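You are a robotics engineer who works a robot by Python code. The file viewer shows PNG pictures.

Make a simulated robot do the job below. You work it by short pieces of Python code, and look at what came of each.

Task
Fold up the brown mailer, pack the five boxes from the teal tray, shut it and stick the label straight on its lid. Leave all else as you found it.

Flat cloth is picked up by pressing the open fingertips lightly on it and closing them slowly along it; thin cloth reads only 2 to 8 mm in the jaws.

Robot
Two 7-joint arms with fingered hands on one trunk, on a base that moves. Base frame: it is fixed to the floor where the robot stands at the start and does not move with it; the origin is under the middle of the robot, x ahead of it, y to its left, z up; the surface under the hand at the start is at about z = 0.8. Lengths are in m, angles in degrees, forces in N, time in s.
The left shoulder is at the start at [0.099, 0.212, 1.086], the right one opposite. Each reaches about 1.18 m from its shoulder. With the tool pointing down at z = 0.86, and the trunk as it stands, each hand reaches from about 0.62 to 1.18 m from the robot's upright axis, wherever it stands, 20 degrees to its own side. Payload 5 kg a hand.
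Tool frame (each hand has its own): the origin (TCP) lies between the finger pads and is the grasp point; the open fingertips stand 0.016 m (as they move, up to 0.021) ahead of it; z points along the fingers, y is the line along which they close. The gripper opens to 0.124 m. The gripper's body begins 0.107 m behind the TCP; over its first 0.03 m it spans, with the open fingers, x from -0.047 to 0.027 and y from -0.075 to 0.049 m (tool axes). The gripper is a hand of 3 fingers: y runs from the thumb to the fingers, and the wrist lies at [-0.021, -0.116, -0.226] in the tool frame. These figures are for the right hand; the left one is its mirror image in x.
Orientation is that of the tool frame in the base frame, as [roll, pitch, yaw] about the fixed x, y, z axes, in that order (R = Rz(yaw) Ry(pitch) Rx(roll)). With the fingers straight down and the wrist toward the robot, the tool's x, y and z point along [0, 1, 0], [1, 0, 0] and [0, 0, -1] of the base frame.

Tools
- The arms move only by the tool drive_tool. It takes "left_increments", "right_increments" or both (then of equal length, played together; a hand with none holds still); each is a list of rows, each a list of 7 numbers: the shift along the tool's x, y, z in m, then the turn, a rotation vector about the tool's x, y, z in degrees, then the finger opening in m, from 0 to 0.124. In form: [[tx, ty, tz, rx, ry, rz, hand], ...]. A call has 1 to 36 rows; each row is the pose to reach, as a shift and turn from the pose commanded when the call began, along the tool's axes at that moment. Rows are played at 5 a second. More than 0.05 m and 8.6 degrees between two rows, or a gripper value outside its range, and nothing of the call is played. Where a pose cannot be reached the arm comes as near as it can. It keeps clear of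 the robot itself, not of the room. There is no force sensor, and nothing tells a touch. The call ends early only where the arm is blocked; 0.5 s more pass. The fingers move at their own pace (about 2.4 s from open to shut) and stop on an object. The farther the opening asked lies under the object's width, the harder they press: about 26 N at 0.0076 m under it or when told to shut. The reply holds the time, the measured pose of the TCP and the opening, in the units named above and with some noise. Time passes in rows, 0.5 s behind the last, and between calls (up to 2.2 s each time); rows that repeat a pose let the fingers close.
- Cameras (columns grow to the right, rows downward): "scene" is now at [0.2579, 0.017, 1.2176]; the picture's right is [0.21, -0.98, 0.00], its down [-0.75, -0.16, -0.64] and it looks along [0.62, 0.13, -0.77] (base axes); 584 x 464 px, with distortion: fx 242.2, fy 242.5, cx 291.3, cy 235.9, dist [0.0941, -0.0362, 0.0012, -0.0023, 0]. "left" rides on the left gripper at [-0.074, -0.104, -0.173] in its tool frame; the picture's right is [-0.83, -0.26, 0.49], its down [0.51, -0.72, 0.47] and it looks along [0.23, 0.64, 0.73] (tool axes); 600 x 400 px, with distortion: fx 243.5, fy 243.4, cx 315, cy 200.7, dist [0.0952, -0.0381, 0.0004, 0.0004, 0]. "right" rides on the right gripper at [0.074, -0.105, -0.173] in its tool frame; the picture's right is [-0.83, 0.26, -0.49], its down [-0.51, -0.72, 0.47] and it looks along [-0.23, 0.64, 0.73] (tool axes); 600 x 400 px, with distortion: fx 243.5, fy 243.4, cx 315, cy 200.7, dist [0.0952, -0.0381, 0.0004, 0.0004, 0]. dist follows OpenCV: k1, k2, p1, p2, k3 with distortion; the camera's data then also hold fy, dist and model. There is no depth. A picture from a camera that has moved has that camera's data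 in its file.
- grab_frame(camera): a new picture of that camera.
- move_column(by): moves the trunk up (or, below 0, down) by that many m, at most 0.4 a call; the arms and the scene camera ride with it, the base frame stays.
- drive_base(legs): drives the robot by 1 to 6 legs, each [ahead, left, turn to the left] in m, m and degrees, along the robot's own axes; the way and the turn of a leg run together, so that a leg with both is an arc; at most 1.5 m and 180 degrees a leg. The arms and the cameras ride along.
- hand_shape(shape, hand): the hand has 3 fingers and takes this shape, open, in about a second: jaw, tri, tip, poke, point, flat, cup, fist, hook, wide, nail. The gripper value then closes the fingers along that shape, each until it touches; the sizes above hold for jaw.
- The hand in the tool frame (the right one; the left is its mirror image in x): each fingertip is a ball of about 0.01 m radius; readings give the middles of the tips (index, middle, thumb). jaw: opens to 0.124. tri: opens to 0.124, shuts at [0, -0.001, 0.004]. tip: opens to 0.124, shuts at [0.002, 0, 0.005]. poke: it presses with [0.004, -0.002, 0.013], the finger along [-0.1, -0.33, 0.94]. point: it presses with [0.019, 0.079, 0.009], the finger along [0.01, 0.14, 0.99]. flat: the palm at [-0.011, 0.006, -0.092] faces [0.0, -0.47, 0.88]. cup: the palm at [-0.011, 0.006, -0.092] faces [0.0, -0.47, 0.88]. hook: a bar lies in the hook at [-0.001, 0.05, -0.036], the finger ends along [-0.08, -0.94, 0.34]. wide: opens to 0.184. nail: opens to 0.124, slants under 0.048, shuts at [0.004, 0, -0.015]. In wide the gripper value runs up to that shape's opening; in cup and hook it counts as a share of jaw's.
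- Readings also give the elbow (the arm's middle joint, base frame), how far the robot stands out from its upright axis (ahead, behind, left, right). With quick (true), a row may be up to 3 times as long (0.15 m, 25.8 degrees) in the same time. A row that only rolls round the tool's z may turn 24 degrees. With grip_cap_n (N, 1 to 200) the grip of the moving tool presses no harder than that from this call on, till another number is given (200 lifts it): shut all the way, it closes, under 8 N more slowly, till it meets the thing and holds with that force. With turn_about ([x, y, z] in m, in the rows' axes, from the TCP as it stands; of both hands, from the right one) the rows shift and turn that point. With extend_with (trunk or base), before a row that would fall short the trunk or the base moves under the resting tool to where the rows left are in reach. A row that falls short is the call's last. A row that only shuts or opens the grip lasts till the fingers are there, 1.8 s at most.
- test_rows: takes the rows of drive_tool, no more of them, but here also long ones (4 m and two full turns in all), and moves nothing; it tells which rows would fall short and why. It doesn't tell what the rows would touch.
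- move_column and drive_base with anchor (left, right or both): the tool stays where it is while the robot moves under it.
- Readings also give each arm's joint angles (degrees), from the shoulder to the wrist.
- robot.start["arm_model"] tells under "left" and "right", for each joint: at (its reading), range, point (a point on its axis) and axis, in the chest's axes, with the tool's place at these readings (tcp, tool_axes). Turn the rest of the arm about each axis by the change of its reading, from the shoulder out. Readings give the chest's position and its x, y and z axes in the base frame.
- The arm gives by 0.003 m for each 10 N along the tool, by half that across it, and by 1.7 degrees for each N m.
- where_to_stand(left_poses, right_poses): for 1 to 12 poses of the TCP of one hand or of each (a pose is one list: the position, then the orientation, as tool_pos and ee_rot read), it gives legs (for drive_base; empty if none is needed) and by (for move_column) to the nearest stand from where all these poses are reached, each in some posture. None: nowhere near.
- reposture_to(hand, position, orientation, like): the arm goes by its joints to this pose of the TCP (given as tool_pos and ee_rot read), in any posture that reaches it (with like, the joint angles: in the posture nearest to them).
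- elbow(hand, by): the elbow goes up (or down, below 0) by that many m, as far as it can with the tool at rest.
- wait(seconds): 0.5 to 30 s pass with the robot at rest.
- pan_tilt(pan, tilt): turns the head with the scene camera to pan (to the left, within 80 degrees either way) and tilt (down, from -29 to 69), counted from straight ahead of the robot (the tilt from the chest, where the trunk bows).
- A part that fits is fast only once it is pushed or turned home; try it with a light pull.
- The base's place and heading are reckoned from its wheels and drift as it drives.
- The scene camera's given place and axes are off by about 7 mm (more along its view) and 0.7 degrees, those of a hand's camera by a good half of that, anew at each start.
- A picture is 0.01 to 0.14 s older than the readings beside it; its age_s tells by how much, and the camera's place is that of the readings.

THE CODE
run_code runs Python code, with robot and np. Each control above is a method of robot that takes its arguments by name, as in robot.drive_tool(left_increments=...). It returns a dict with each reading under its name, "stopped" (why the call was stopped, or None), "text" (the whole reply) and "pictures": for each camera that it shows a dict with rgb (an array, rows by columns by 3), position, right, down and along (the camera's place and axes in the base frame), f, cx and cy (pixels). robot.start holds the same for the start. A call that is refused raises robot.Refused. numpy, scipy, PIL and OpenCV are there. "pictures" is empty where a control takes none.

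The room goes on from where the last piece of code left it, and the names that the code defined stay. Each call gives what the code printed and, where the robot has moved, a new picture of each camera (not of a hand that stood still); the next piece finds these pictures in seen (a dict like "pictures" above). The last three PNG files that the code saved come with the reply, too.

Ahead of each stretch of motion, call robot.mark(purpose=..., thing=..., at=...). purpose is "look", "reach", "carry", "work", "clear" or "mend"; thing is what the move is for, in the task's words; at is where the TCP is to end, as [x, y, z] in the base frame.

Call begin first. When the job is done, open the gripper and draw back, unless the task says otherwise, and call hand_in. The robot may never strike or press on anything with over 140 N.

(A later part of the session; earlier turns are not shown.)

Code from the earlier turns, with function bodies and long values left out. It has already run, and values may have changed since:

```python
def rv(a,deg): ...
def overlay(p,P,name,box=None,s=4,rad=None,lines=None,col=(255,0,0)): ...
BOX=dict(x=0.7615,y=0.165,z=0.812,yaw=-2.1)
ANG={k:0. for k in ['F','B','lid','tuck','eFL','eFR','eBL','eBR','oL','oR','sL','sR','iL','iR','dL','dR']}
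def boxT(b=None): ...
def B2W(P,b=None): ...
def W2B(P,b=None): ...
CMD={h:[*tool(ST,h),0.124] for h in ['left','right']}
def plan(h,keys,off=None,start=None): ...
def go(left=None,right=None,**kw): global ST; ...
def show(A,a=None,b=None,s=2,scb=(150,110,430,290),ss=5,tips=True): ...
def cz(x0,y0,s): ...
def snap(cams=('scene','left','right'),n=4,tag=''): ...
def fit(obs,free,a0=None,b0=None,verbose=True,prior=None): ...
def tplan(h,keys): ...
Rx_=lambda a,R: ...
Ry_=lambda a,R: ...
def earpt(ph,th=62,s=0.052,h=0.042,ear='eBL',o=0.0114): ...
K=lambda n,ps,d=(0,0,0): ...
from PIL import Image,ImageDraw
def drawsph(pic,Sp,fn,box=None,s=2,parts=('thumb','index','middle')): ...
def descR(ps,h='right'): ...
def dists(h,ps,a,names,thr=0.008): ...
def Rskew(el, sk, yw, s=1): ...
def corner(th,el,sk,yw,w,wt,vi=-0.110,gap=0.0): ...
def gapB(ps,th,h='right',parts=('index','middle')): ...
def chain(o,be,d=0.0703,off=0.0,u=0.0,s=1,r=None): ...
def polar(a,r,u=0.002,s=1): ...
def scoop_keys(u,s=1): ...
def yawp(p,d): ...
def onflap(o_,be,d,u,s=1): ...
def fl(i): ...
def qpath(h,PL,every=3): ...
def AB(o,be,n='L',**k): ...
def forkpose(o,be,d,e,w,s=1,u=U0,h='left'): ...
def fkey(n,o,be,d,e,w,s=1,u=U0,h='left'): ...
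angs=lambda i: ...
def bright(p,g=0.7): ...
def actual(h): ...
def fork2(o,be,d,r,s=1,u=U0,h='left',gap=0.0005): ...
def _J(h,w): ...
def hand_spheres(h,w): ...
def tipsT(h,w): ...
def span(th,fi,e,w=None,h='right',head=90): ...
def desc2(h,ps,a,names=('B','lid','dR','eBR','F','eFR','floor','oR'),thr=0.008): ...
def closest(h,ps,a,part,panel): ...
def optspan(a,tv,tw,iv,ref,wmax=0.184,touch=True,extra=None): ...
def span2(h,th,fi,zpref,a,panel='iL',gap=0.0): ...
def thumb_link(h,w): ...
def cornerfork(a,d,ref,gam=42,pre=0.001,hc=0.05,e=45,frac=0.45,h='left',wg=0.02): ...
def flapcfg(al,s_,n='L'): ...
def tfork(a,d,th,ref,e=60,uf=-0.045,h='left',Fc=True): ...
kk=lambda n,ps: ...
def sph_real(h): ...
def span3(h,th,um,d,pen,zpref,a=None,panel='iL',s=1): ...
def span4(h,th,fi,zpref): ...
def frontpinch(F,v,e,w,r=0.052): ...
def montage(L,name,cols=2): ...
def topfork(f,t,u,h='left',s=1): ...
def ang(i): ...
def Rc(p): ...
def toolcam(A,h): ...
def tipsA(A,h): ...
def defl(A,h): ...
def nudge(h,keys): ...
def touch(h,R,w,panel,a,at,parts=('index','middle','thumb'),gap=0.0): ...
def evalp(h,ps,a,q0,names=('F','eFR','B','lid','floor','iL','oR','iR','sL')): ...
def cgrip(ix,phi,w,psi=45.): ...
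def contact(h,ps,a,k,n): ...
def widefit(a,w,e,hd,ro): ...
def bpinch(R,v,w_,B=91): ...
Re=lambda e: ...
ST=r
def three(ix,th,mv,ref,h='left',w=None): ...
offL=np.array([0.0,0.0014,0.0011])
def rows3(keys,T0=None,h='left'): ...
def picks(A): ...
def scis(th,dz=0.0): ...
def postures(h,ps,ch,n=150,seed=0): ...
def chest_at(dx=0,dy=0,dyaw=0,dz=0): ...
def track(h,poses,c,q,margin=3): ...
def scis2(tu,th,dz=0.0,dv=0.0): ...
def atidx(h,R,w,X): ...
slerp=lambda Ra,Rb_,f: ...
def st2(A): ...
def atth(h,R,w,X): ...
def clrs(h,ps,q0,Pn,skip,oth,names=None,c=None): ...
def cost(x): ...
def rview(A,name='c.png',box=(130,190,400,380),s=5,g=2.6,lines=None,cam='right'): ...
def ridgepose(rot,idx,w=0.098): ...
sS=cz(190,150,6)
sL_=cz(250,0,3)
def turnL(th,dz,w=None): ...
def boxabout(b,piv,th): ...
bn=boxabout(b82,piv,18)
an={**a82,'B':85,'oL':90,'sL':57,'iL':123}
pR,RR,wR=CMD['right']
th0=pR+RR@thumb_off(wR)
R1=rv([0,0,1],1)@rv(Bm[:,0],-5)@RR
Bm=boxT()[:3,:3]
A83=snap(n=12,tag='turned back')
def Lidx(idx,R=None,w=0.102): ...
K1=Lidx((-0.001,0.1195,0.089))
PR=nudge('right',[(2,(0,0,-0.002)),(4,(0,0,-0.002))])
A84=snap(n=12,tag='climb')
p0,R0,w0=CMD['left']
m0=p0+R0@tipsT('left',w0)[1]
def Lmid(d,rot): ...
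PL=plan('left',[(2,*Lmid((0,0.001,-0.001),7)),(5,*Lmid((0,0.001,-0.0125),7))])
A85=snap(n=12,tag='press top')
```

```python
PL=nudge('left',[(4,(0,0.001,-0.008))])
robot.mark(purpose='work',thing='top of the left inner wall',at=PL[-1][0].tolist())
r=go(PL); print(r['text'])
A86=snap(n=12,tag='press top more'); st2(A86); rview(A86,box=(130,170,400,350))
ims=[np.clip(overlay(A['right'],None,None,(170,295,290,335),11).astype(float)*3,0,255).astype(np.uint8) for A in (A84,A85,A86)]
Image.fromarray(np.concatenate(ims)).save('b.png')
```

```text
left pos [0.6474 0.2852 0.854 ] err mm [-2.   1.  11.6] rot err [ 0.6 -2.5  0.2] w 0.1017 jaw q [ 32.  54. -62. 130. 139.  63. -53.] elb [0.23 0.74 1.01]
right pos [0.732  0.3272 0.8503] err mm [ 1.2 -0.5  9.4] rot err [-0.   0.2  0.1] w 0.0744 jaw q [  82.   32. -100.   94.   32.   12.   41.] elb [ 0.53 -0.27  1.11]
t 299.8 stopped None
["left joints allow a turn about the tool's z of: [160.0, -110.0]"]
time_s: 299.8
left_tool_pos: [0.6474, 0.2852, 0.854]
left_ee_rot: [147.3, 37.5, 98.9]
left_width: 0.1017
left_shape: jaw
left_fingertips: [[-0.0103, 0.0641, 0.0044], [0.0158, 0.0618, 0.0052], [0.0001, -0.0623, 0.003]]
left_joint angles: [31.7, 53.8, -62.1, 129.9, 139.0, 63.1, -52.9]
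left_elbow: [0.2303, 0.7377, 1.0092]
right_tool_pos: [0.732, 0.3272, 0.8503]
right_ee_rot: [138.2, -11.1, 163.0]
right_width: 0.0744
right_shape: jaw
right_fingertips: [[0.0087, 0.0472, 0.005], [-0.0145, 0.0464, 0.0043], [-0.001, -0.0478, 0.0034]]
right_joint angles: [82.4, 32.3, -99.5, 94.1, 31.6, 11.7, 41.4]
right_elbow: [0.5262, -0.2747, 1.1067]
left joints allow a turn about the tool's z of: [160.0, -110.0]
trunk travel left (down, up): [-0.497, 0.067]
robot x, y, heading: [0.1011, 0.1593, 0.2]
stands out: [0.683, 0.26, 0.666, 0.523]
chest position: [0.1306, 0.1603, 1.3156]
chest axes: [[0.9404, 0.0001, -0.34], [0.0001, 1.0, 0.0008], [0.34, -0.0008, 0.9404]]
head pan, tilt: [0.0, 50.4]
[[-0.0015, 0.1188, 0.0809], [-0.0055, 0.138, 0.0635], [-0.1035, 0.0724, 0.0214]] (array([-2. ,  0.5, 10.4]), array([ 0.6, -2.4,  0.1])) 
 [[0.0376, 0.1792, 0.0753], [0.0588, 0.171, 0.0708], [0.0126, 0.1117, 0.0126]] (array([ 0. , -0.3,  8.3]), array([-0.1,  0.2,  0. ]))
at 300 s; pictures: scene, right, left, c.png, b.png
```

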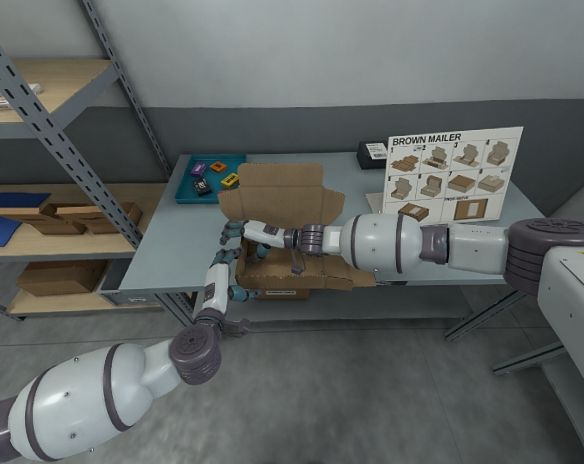

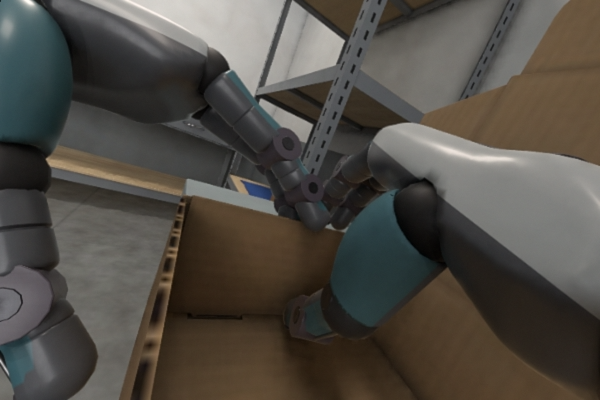

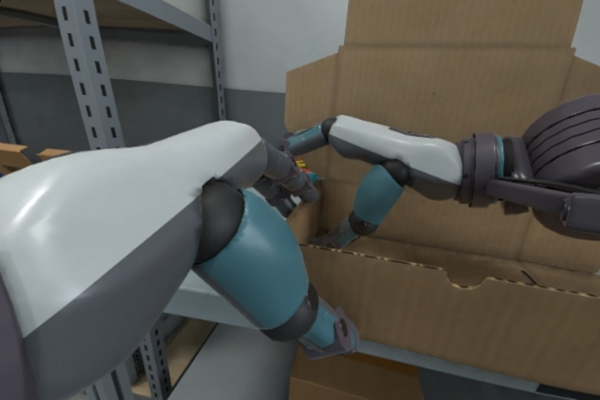

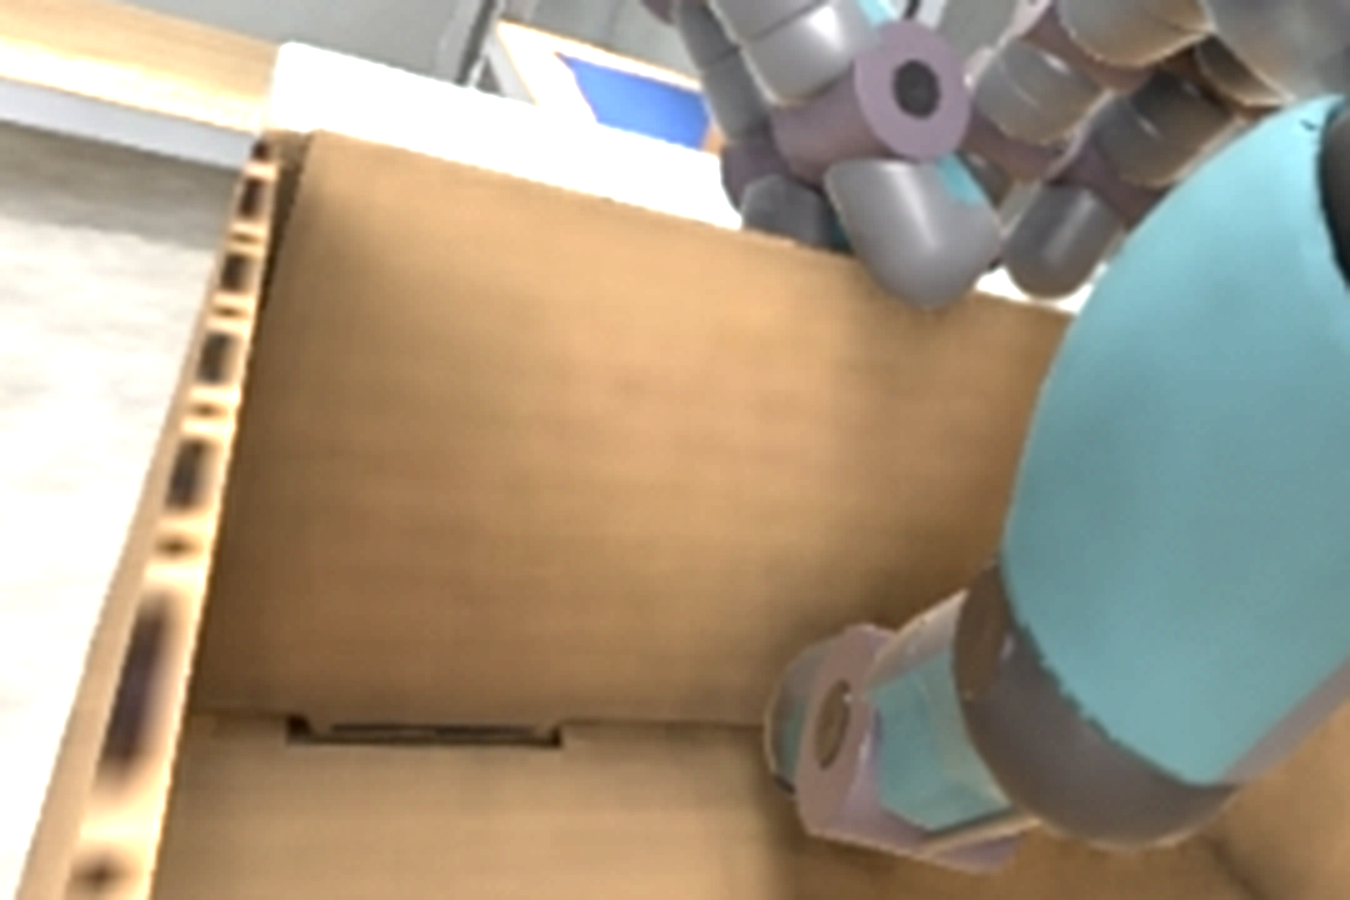

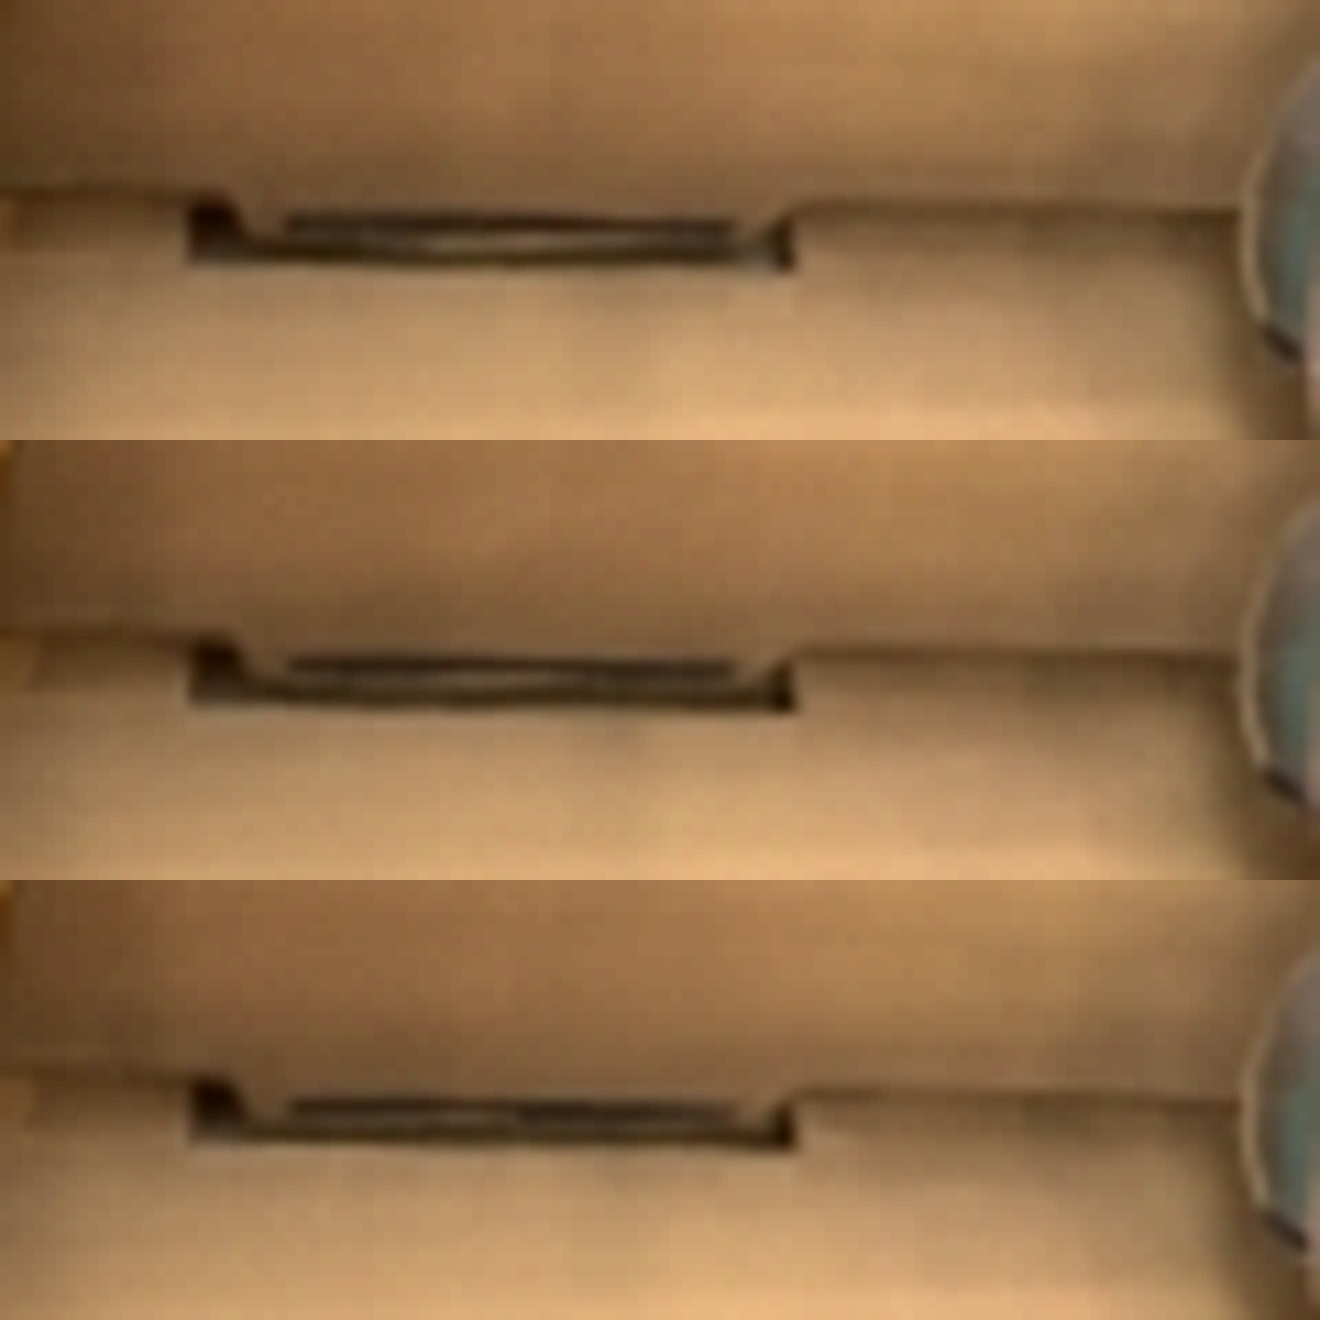

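```python
PL=nudge('left',[(3,(0,0.0,0.012)),(4,(0,0.0,0.013))])
PR=nudge('right',[(2,(0,0,0.004)),(2,(0,-0.002,0.011)),(3,(0,-0.010,0.014))])
robot.mark(purpose='work',thing='left inner wall: check that the tabs hold',at=PR[-1][0].tolist())
r=go(PL,PR)
A87=snap(n=12,tag='ease'); st2(A87); show(A87); rview(A87,box=(130,170,400,350))
```

```text
left pos [0.6508 0.2849 0.8615] err mm [1.4 0.7 6.1] rot err [ 0.1 -0.8  0.2] w 0.1 jaw q [ 33.  54. -62. 131. 143.  64. -54.] elb [0.24 0.74 1.02]
right pos [0.7313 0.3194 0.8579] err mm [0.2 1.7 3. ] rot err [ 0.2  0.1 -0.1] w 0.0759 jaw q [ 83.  34. -99.  96.  32.  12.  42.] elb [ 0.52 -0.29  1.11]
t 301.8 stopped None
["left joints allow a turn about the tool's z of: [160.0, -110.0]", "right joints allow a turn about the tool's z of: [150.0, -260.0]"]
[[-0.004, 0.12, 0.0824], [-0.0045, 0.1389, 0.0717], [-0.103, 0.0737, 0.032]] (array([-0.8,  2.2,  6.4]), array([ 0.1, -0.8,  0.2])) 
 [[0.039, 0.1693, 0.0841], [0.0603, 0.1611, 0.0796], [0.0128, 0.1023, 0.0191]] (array([1.5, 0.1, 2.7]), array([ 0.4,  0. , -0.1]))
at 302 s; pictures: scene, right, left, a.png, b.png, c.png
```

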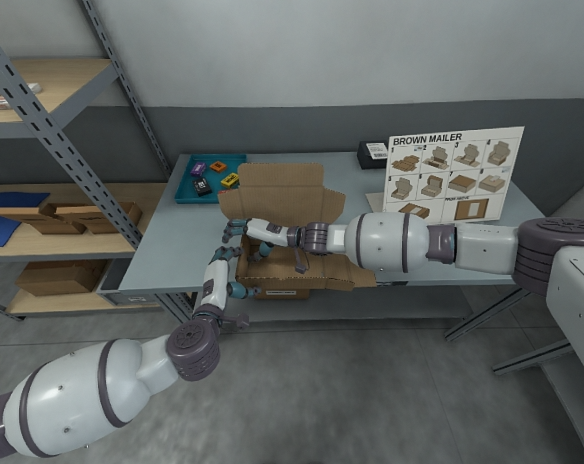

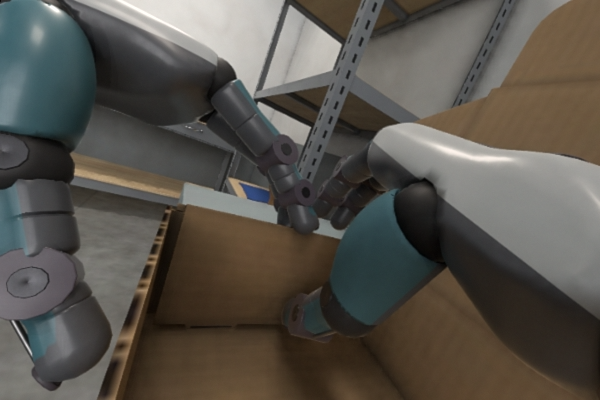

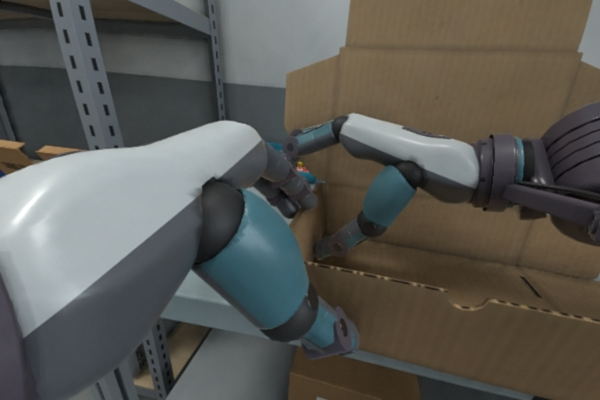

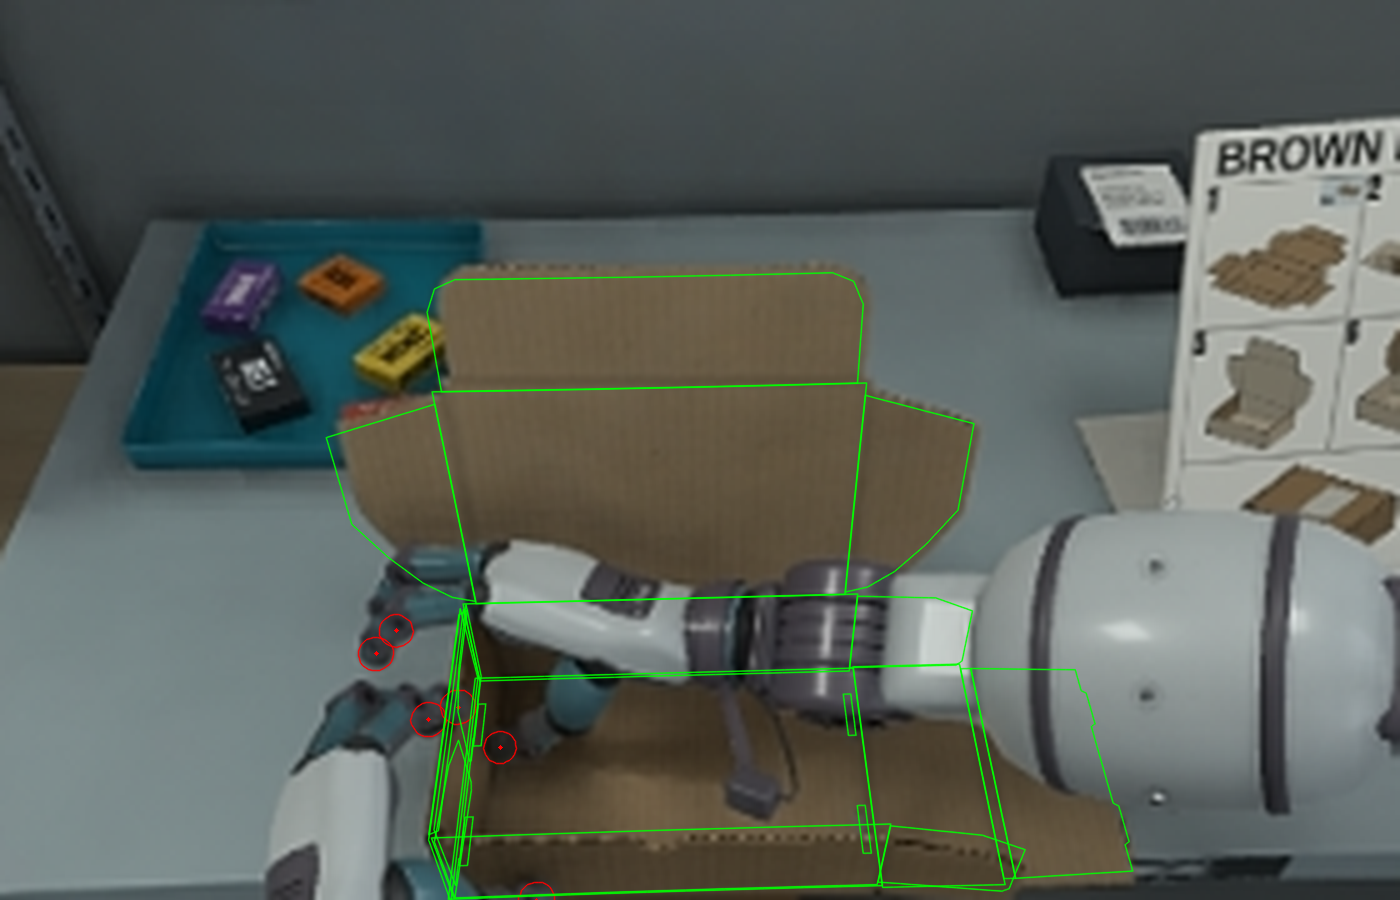

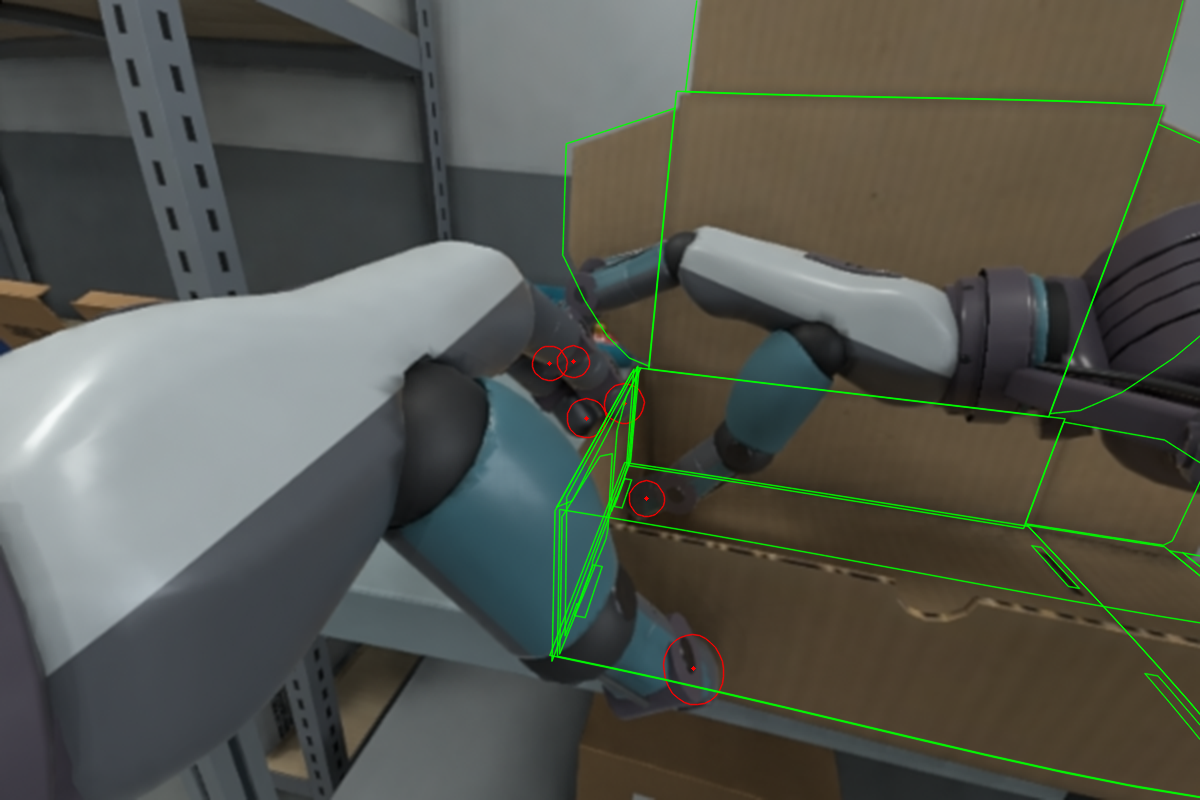

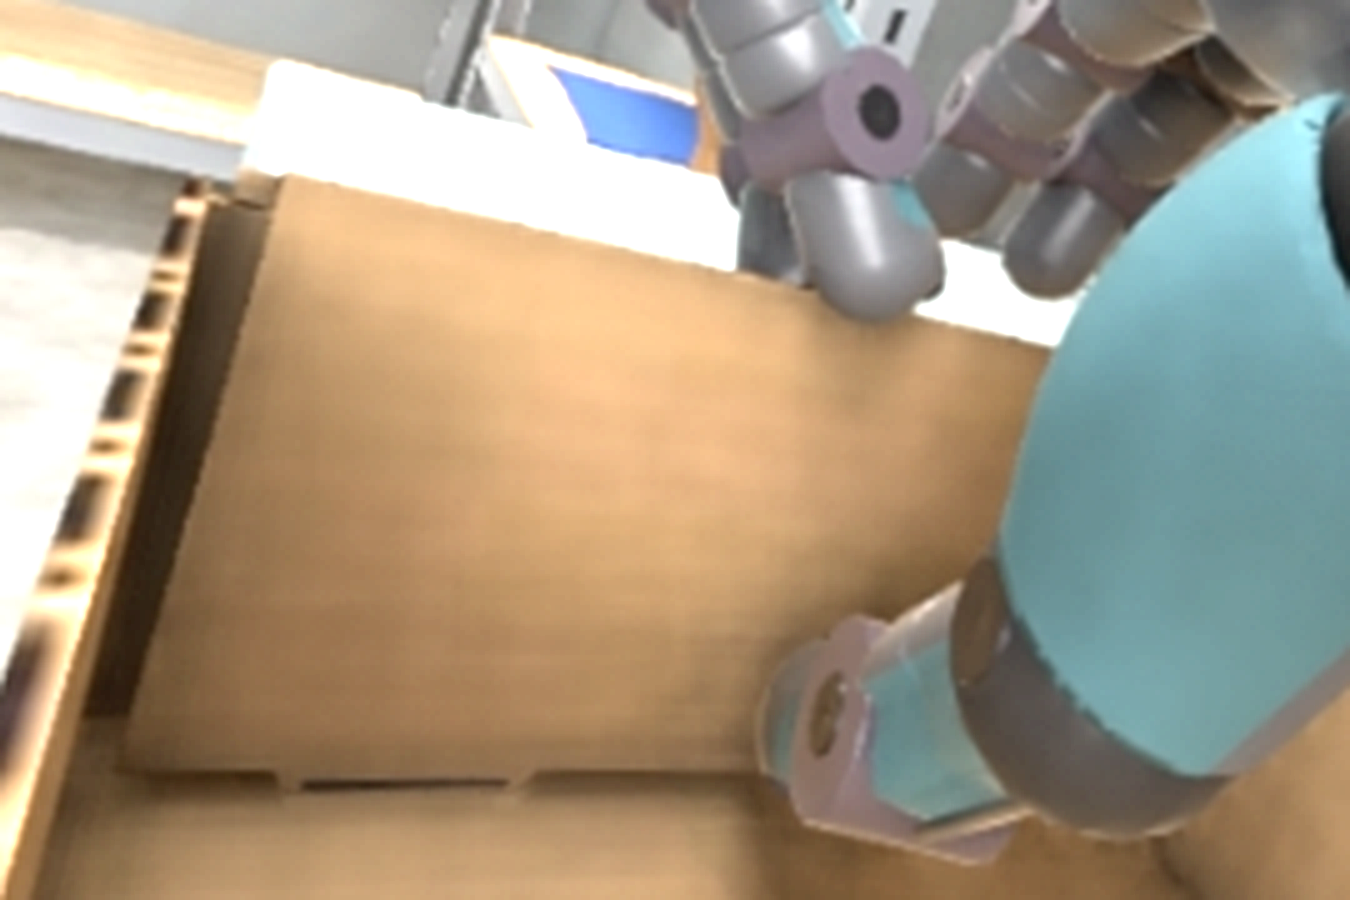

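```python
np.set_printoptions(suppress=True,linewidth=160)
for w in (0.01,0.04):
    J=_J('right',w)
    for k in J: print(w,k,np.round(J[k],4).tolist())
```

```text
0.01 index [[0.008, 0.038, -0.098], [0.008, 0.058, -0.044], [0.008, 0.069, -0.013], [0.008, 0.071, 0.004]]
0.01 middle [[-0.018, 0.04, -0.1], [-0.017, 0.076, -0.052], [-0.016, 0.079, -0.016], [-0.016, 0.072, 0.005]]
0.01 thumb [[0.008, -0.035, -0.122], [0.006, -0.042, -0.09], [0.004, -0.05, -0.062], [0.002, -0.065, -0.023], [0.0, -0.072, 0.002]]
0.04 index [[0.008, 0.038, -0.098], [0.008, 0.058, -0.044], [0.008, 0.069, -0.013], [0.008, 0.071, 0.004]]
0.04 middle [[-0.018, 0.04, -0.1], [-0.017, 0.076, -0.052], [-0.016, 0.079, -0.016], [-0.016, 0.072, 0.005]]
0.04 thumb [[0.008, -0.035, -0.122], [0.006, -0.042, -0.09], [0.004, -0.05, -0.062], [0.002, -0.065, -0.023], [0.0, -0.072, 0.002]]
at 302 s; pictures: none, as the robot has not moved
```

```python
for w in (0.01,):
    for k,v in hand_spheres('right',w).items(): print(k,np.round(v[::2],3).tolist())
overlay(A87['scene'],None,'a.png',(190,150,400,340),6)
overlay(bright(A87['left']),None,'b.png',(250,0,600,400),3)
overlay(bright(A87['right']),None,'c.png',None,2)
```

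```text
index [[0.008, 0.038, -0.098, 0.012], [0.008, 0.04, -0.08, 0.012], [0.008, 0.042, -0.062, 0.012], [0.008, 0.044, -0.044, 0.012], [0.008, 0.04, -0.036, 0.012], [0.008, 0.031, -0.02, 0.011], [0.008, 0.027, -0.012, 0.01], [0.008, 0.015, 0.005, 0.01]]
middle [[-0.018, 0.04, -0.1, 0.012], [-0.018, 0.045, -0.082, 0.012], [-0.017, 0.05, -0.064, 0.012], [-0.017, 0.054, -0.046, 0.012], [-0.017, 0.05, -0.039, 0.012], [-0.016, 0.041, -0.026, 0.011], [-0.016, 0.032, -0.012, 0.01], [-0.016, 0.023, -0.004, 0.01]]
thumb [[0.008, -0.035, -0.122, 0.018], [0.007, -0.038, -0.106, 0.02], [0.006, -0.041, -0.09, 0.021], [0.005, -0.041, -0.08, 0.019], [0.004, -0.042, -0.06, 0.016], [0.004, -0.039, -0.052, 0.016], [0.003, -0.034, -0.036, 0.014], [0.002, -0.029, -0.02, 0.014], [0.001, -0.024, -0.012, 0.012], [0.0, -0.015, 0.004, 0.01]]
palm [[0.007, 0.03, -0.104, 0.015], [0.006, 0.015, -0.111, 0.017], [0.005, 0.001, -0.118, 0.018], [0.004, -0.014, -0.125, 0.02], [0.003, -0.028, -0.132, 0.022], [0.002, -0.043, -0.139, 0.023], [-0.028, 0.03, -0.104, 0.015], [-0.027, 0.015, -0.111, 0.017], [-0.027, 0.001, -0.118, 0.018], [-0.026, -0.014, -0.125, 0.02], [-0.026, -0.028, -0.132, 0.022], [-0.025, -0.043, -0.139, 0.023], [-0.021, -0.066, -0.162, 0.033], [-0.021, -0.076, -0.175, 0.035], [-0.021, -0.086, -0.188, 0.038], [-0.021, -0.096, -0.2, 0.04], [-0.021, -0.106, -0.213, 0.043], [-0.021, -0.116, -0.226, 0.045]]
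cam [[0.0, -0.075, -0.168, 0.01], [0.015, -0.082, -0.171, 0.01], [0.03, -0.088, -0.174, 0.011], [0.044, -0.095, -0.177, 0.011], [0.059, -0.101, -0.18, 0.012], [0.074, -0.108, -0.183, 0.012]]
at 302 s; pictures: a.png, b.png, c.png
```

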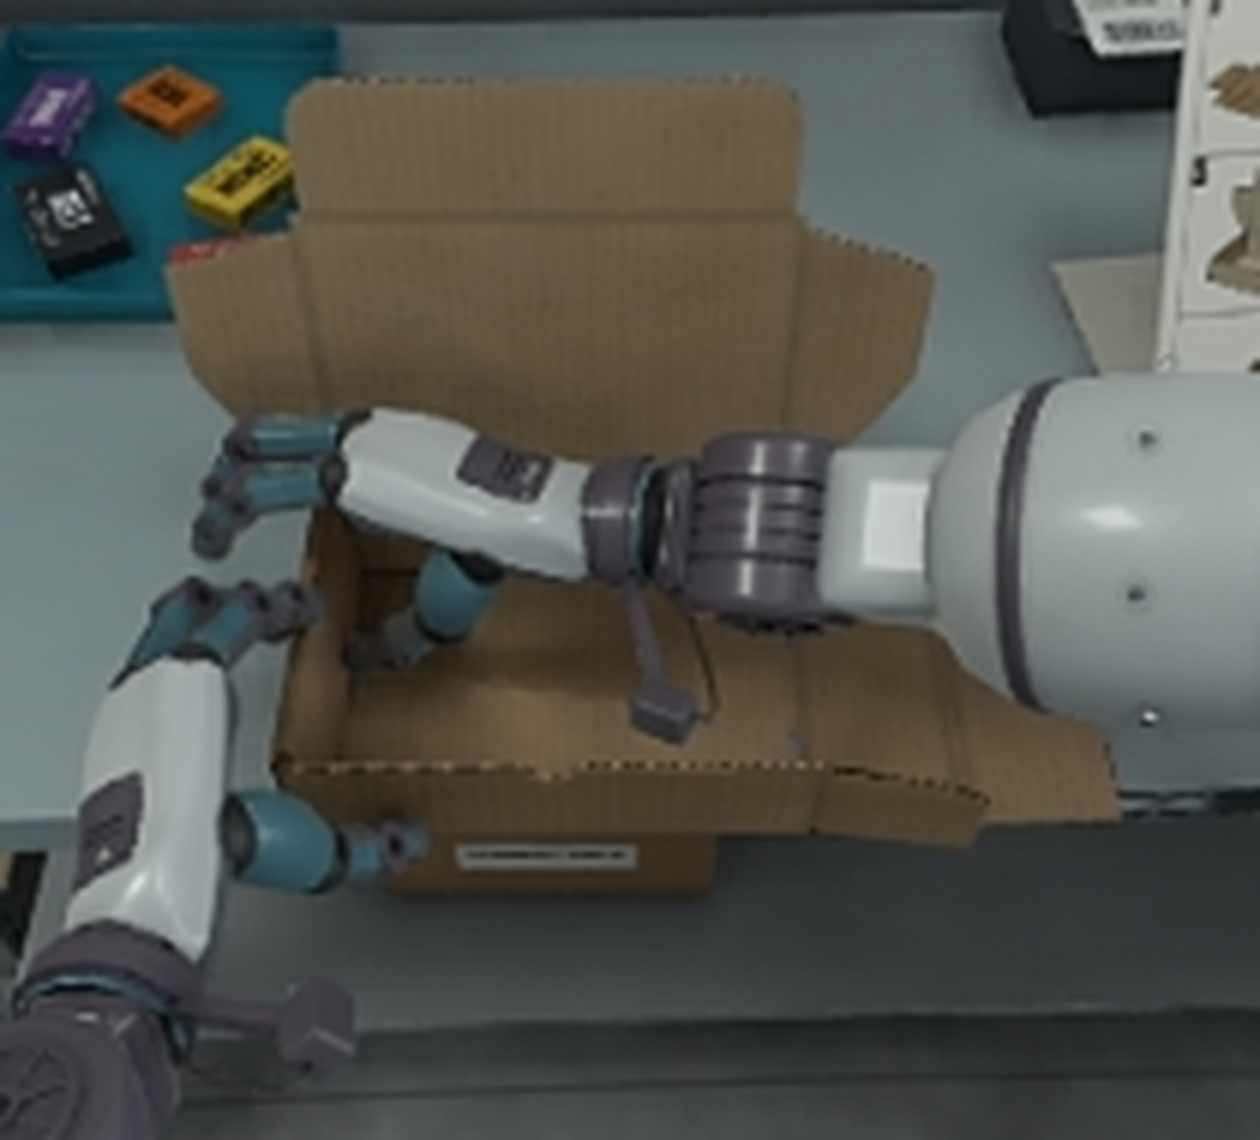

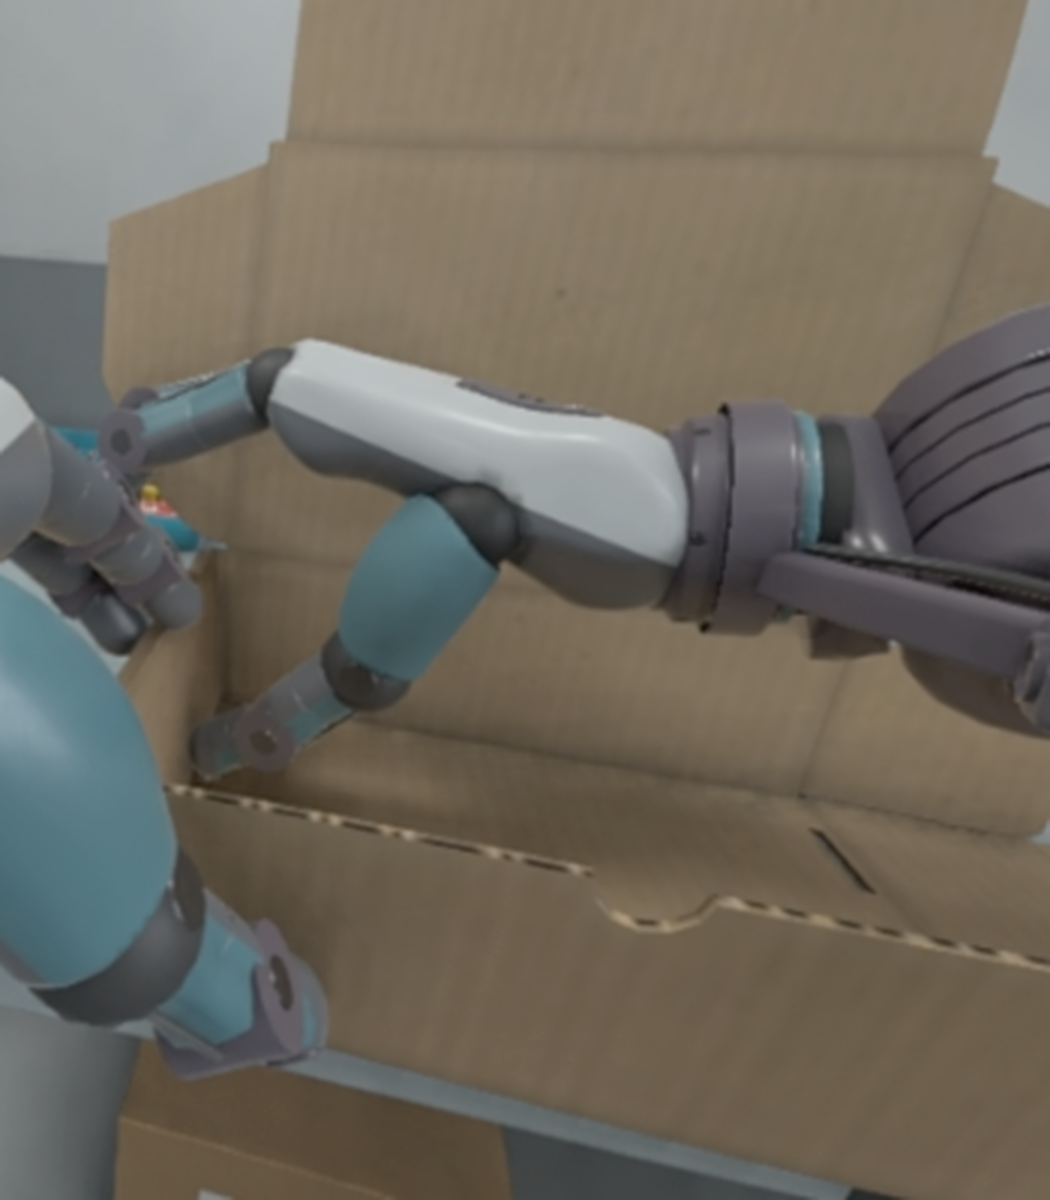

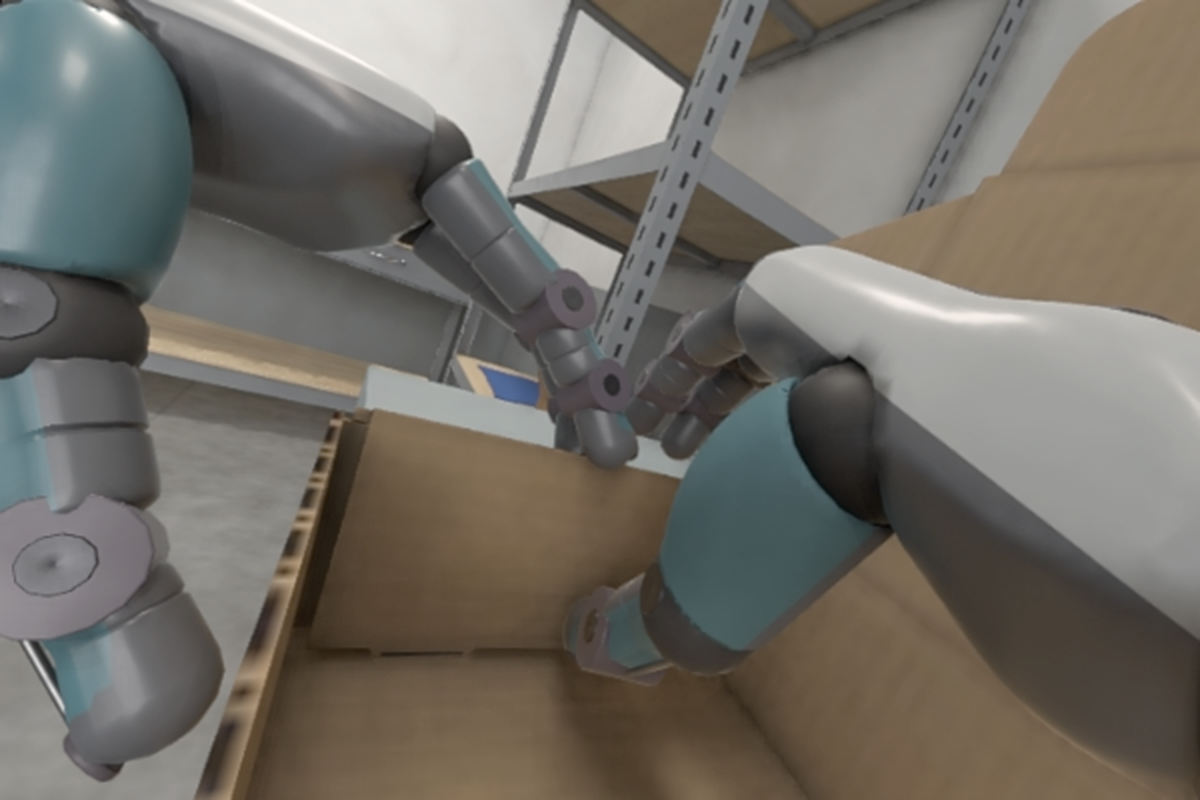

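```python
S_=A87['scene']; L_=A87['left']; R_=A87['right']; z7=cz(130,170,5)
obs=[(S_,'lid',(0.315,0.113),sS(293,218)),(S_,'lid',(0.315,-0.113),sS(799,214)),(S_,'dL',(0.286,0.181),sS(163,266)),(S_,'dR',(0.286,-0.181),sS(935,269)),
 (S_,'iR',(-0.0757,-0.2793),sS(1120,820)),(S_,'F',(-0.1548,0.1262),sS(277,768)),
 (L_,'lid',(0.315,0.118),sL_(272,141)),(L_,'lid',(0.315,-0.118),sL_(998,159)),(L_,'dL',(0.286,0.181),sL_(112,222)),(L_,'F',(-0.1548,0.013,-0.0027),sL_(594,876)),(L_,'F',(-0.1548,-0.013,-0.0027),sL_(722,905)),
 (L_,'floor',(0.06,-0.1225),sL_(815,829)),(L_,'floor',(0.0265,-0.1225),sL_(872,892)),(L_,'F',((-0.0818,0.1,-0.0027),(-0.0818,-0.1,-0.0027)),sL_(850,1186)),(L_,'F',((-0.0818,0.1,-0.0027),(-0.0818,-0.1,-0.0027)),sL_(330,1052)),(L_,'floor',(0.0804,-0.1262),sL_(802,796)),
 (R_,'iL',(-0.079,0.209,-0.0027),z7(285,176)),(R_,'F',(-0.1548,0.1262,-0.0014),z7(195,183)),(R_,'iL',(-0.0757,0.2793,-0.0027),z7(122,768)),(R_,'iL',(-0.029,0.2793,-0.0027),z7(535,772)),(R_,'iL',((-0.079,0.209,-0.0027),(0.079,0.209,-0.0027)),z7(1045,345)),(R_,'oL',(-0.083,0.202,0),z7(238,172))]
a,b=fit(obs,['x','y','z','yaw','B','F','sL','iL','oL'],prior=0.05)
show(A87,a,b)
print(W2B(tipsA(A87,'left'),b).round(4),W2B(tipsA(A87,'right'),b).round(4), ST['left_fingertips'])
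```

```text
{'x': (np.float64(0.706), np.float64(0.5)), 'y': (np.float64(0.1851), np.float64(0.7)), 'z': (np.float64(0.8019), np.float64(0.5)), 'yaw': (np.float64(-0.5435), np.float64(0.2)), 'B': (np.float64(83.6), np.float64(0.4)), 'F': (np.float64(85.7), np.float64(0.4)), 'sL': (np.float64(61.6), np.float64(8.1)), 'iL': (np.float64(107.2), np.float64(7.4)), 'oL': (np.float64(87.7), np.float64(2.3))}
res [1.2 0.9 0.7 0.3 0.5 0.9 2.2 2.1 1.1 2.6 2.5 0.3 1.  1.4 2.3 1.5 1.2 0.8 0.6 0.9 0.1 0.7]
[[-0.0082  0.1199  0.0832]
 [-0.0094  0.1388  0.0725]
 [-0.1057  0.0704  0.0328]] [[0.0331 0.1705 0.0849]
 [0.0547 0.1631 0.0804]
 [0.0091 0.1028 0.0199]] [[-0.0068, 0.0578, 0.006], [0.0146, 0.0614, 0.0046], [0.0001, -0.0623, 0.003]]
at 302 s; pictures: a.png, b.png, c.png
```

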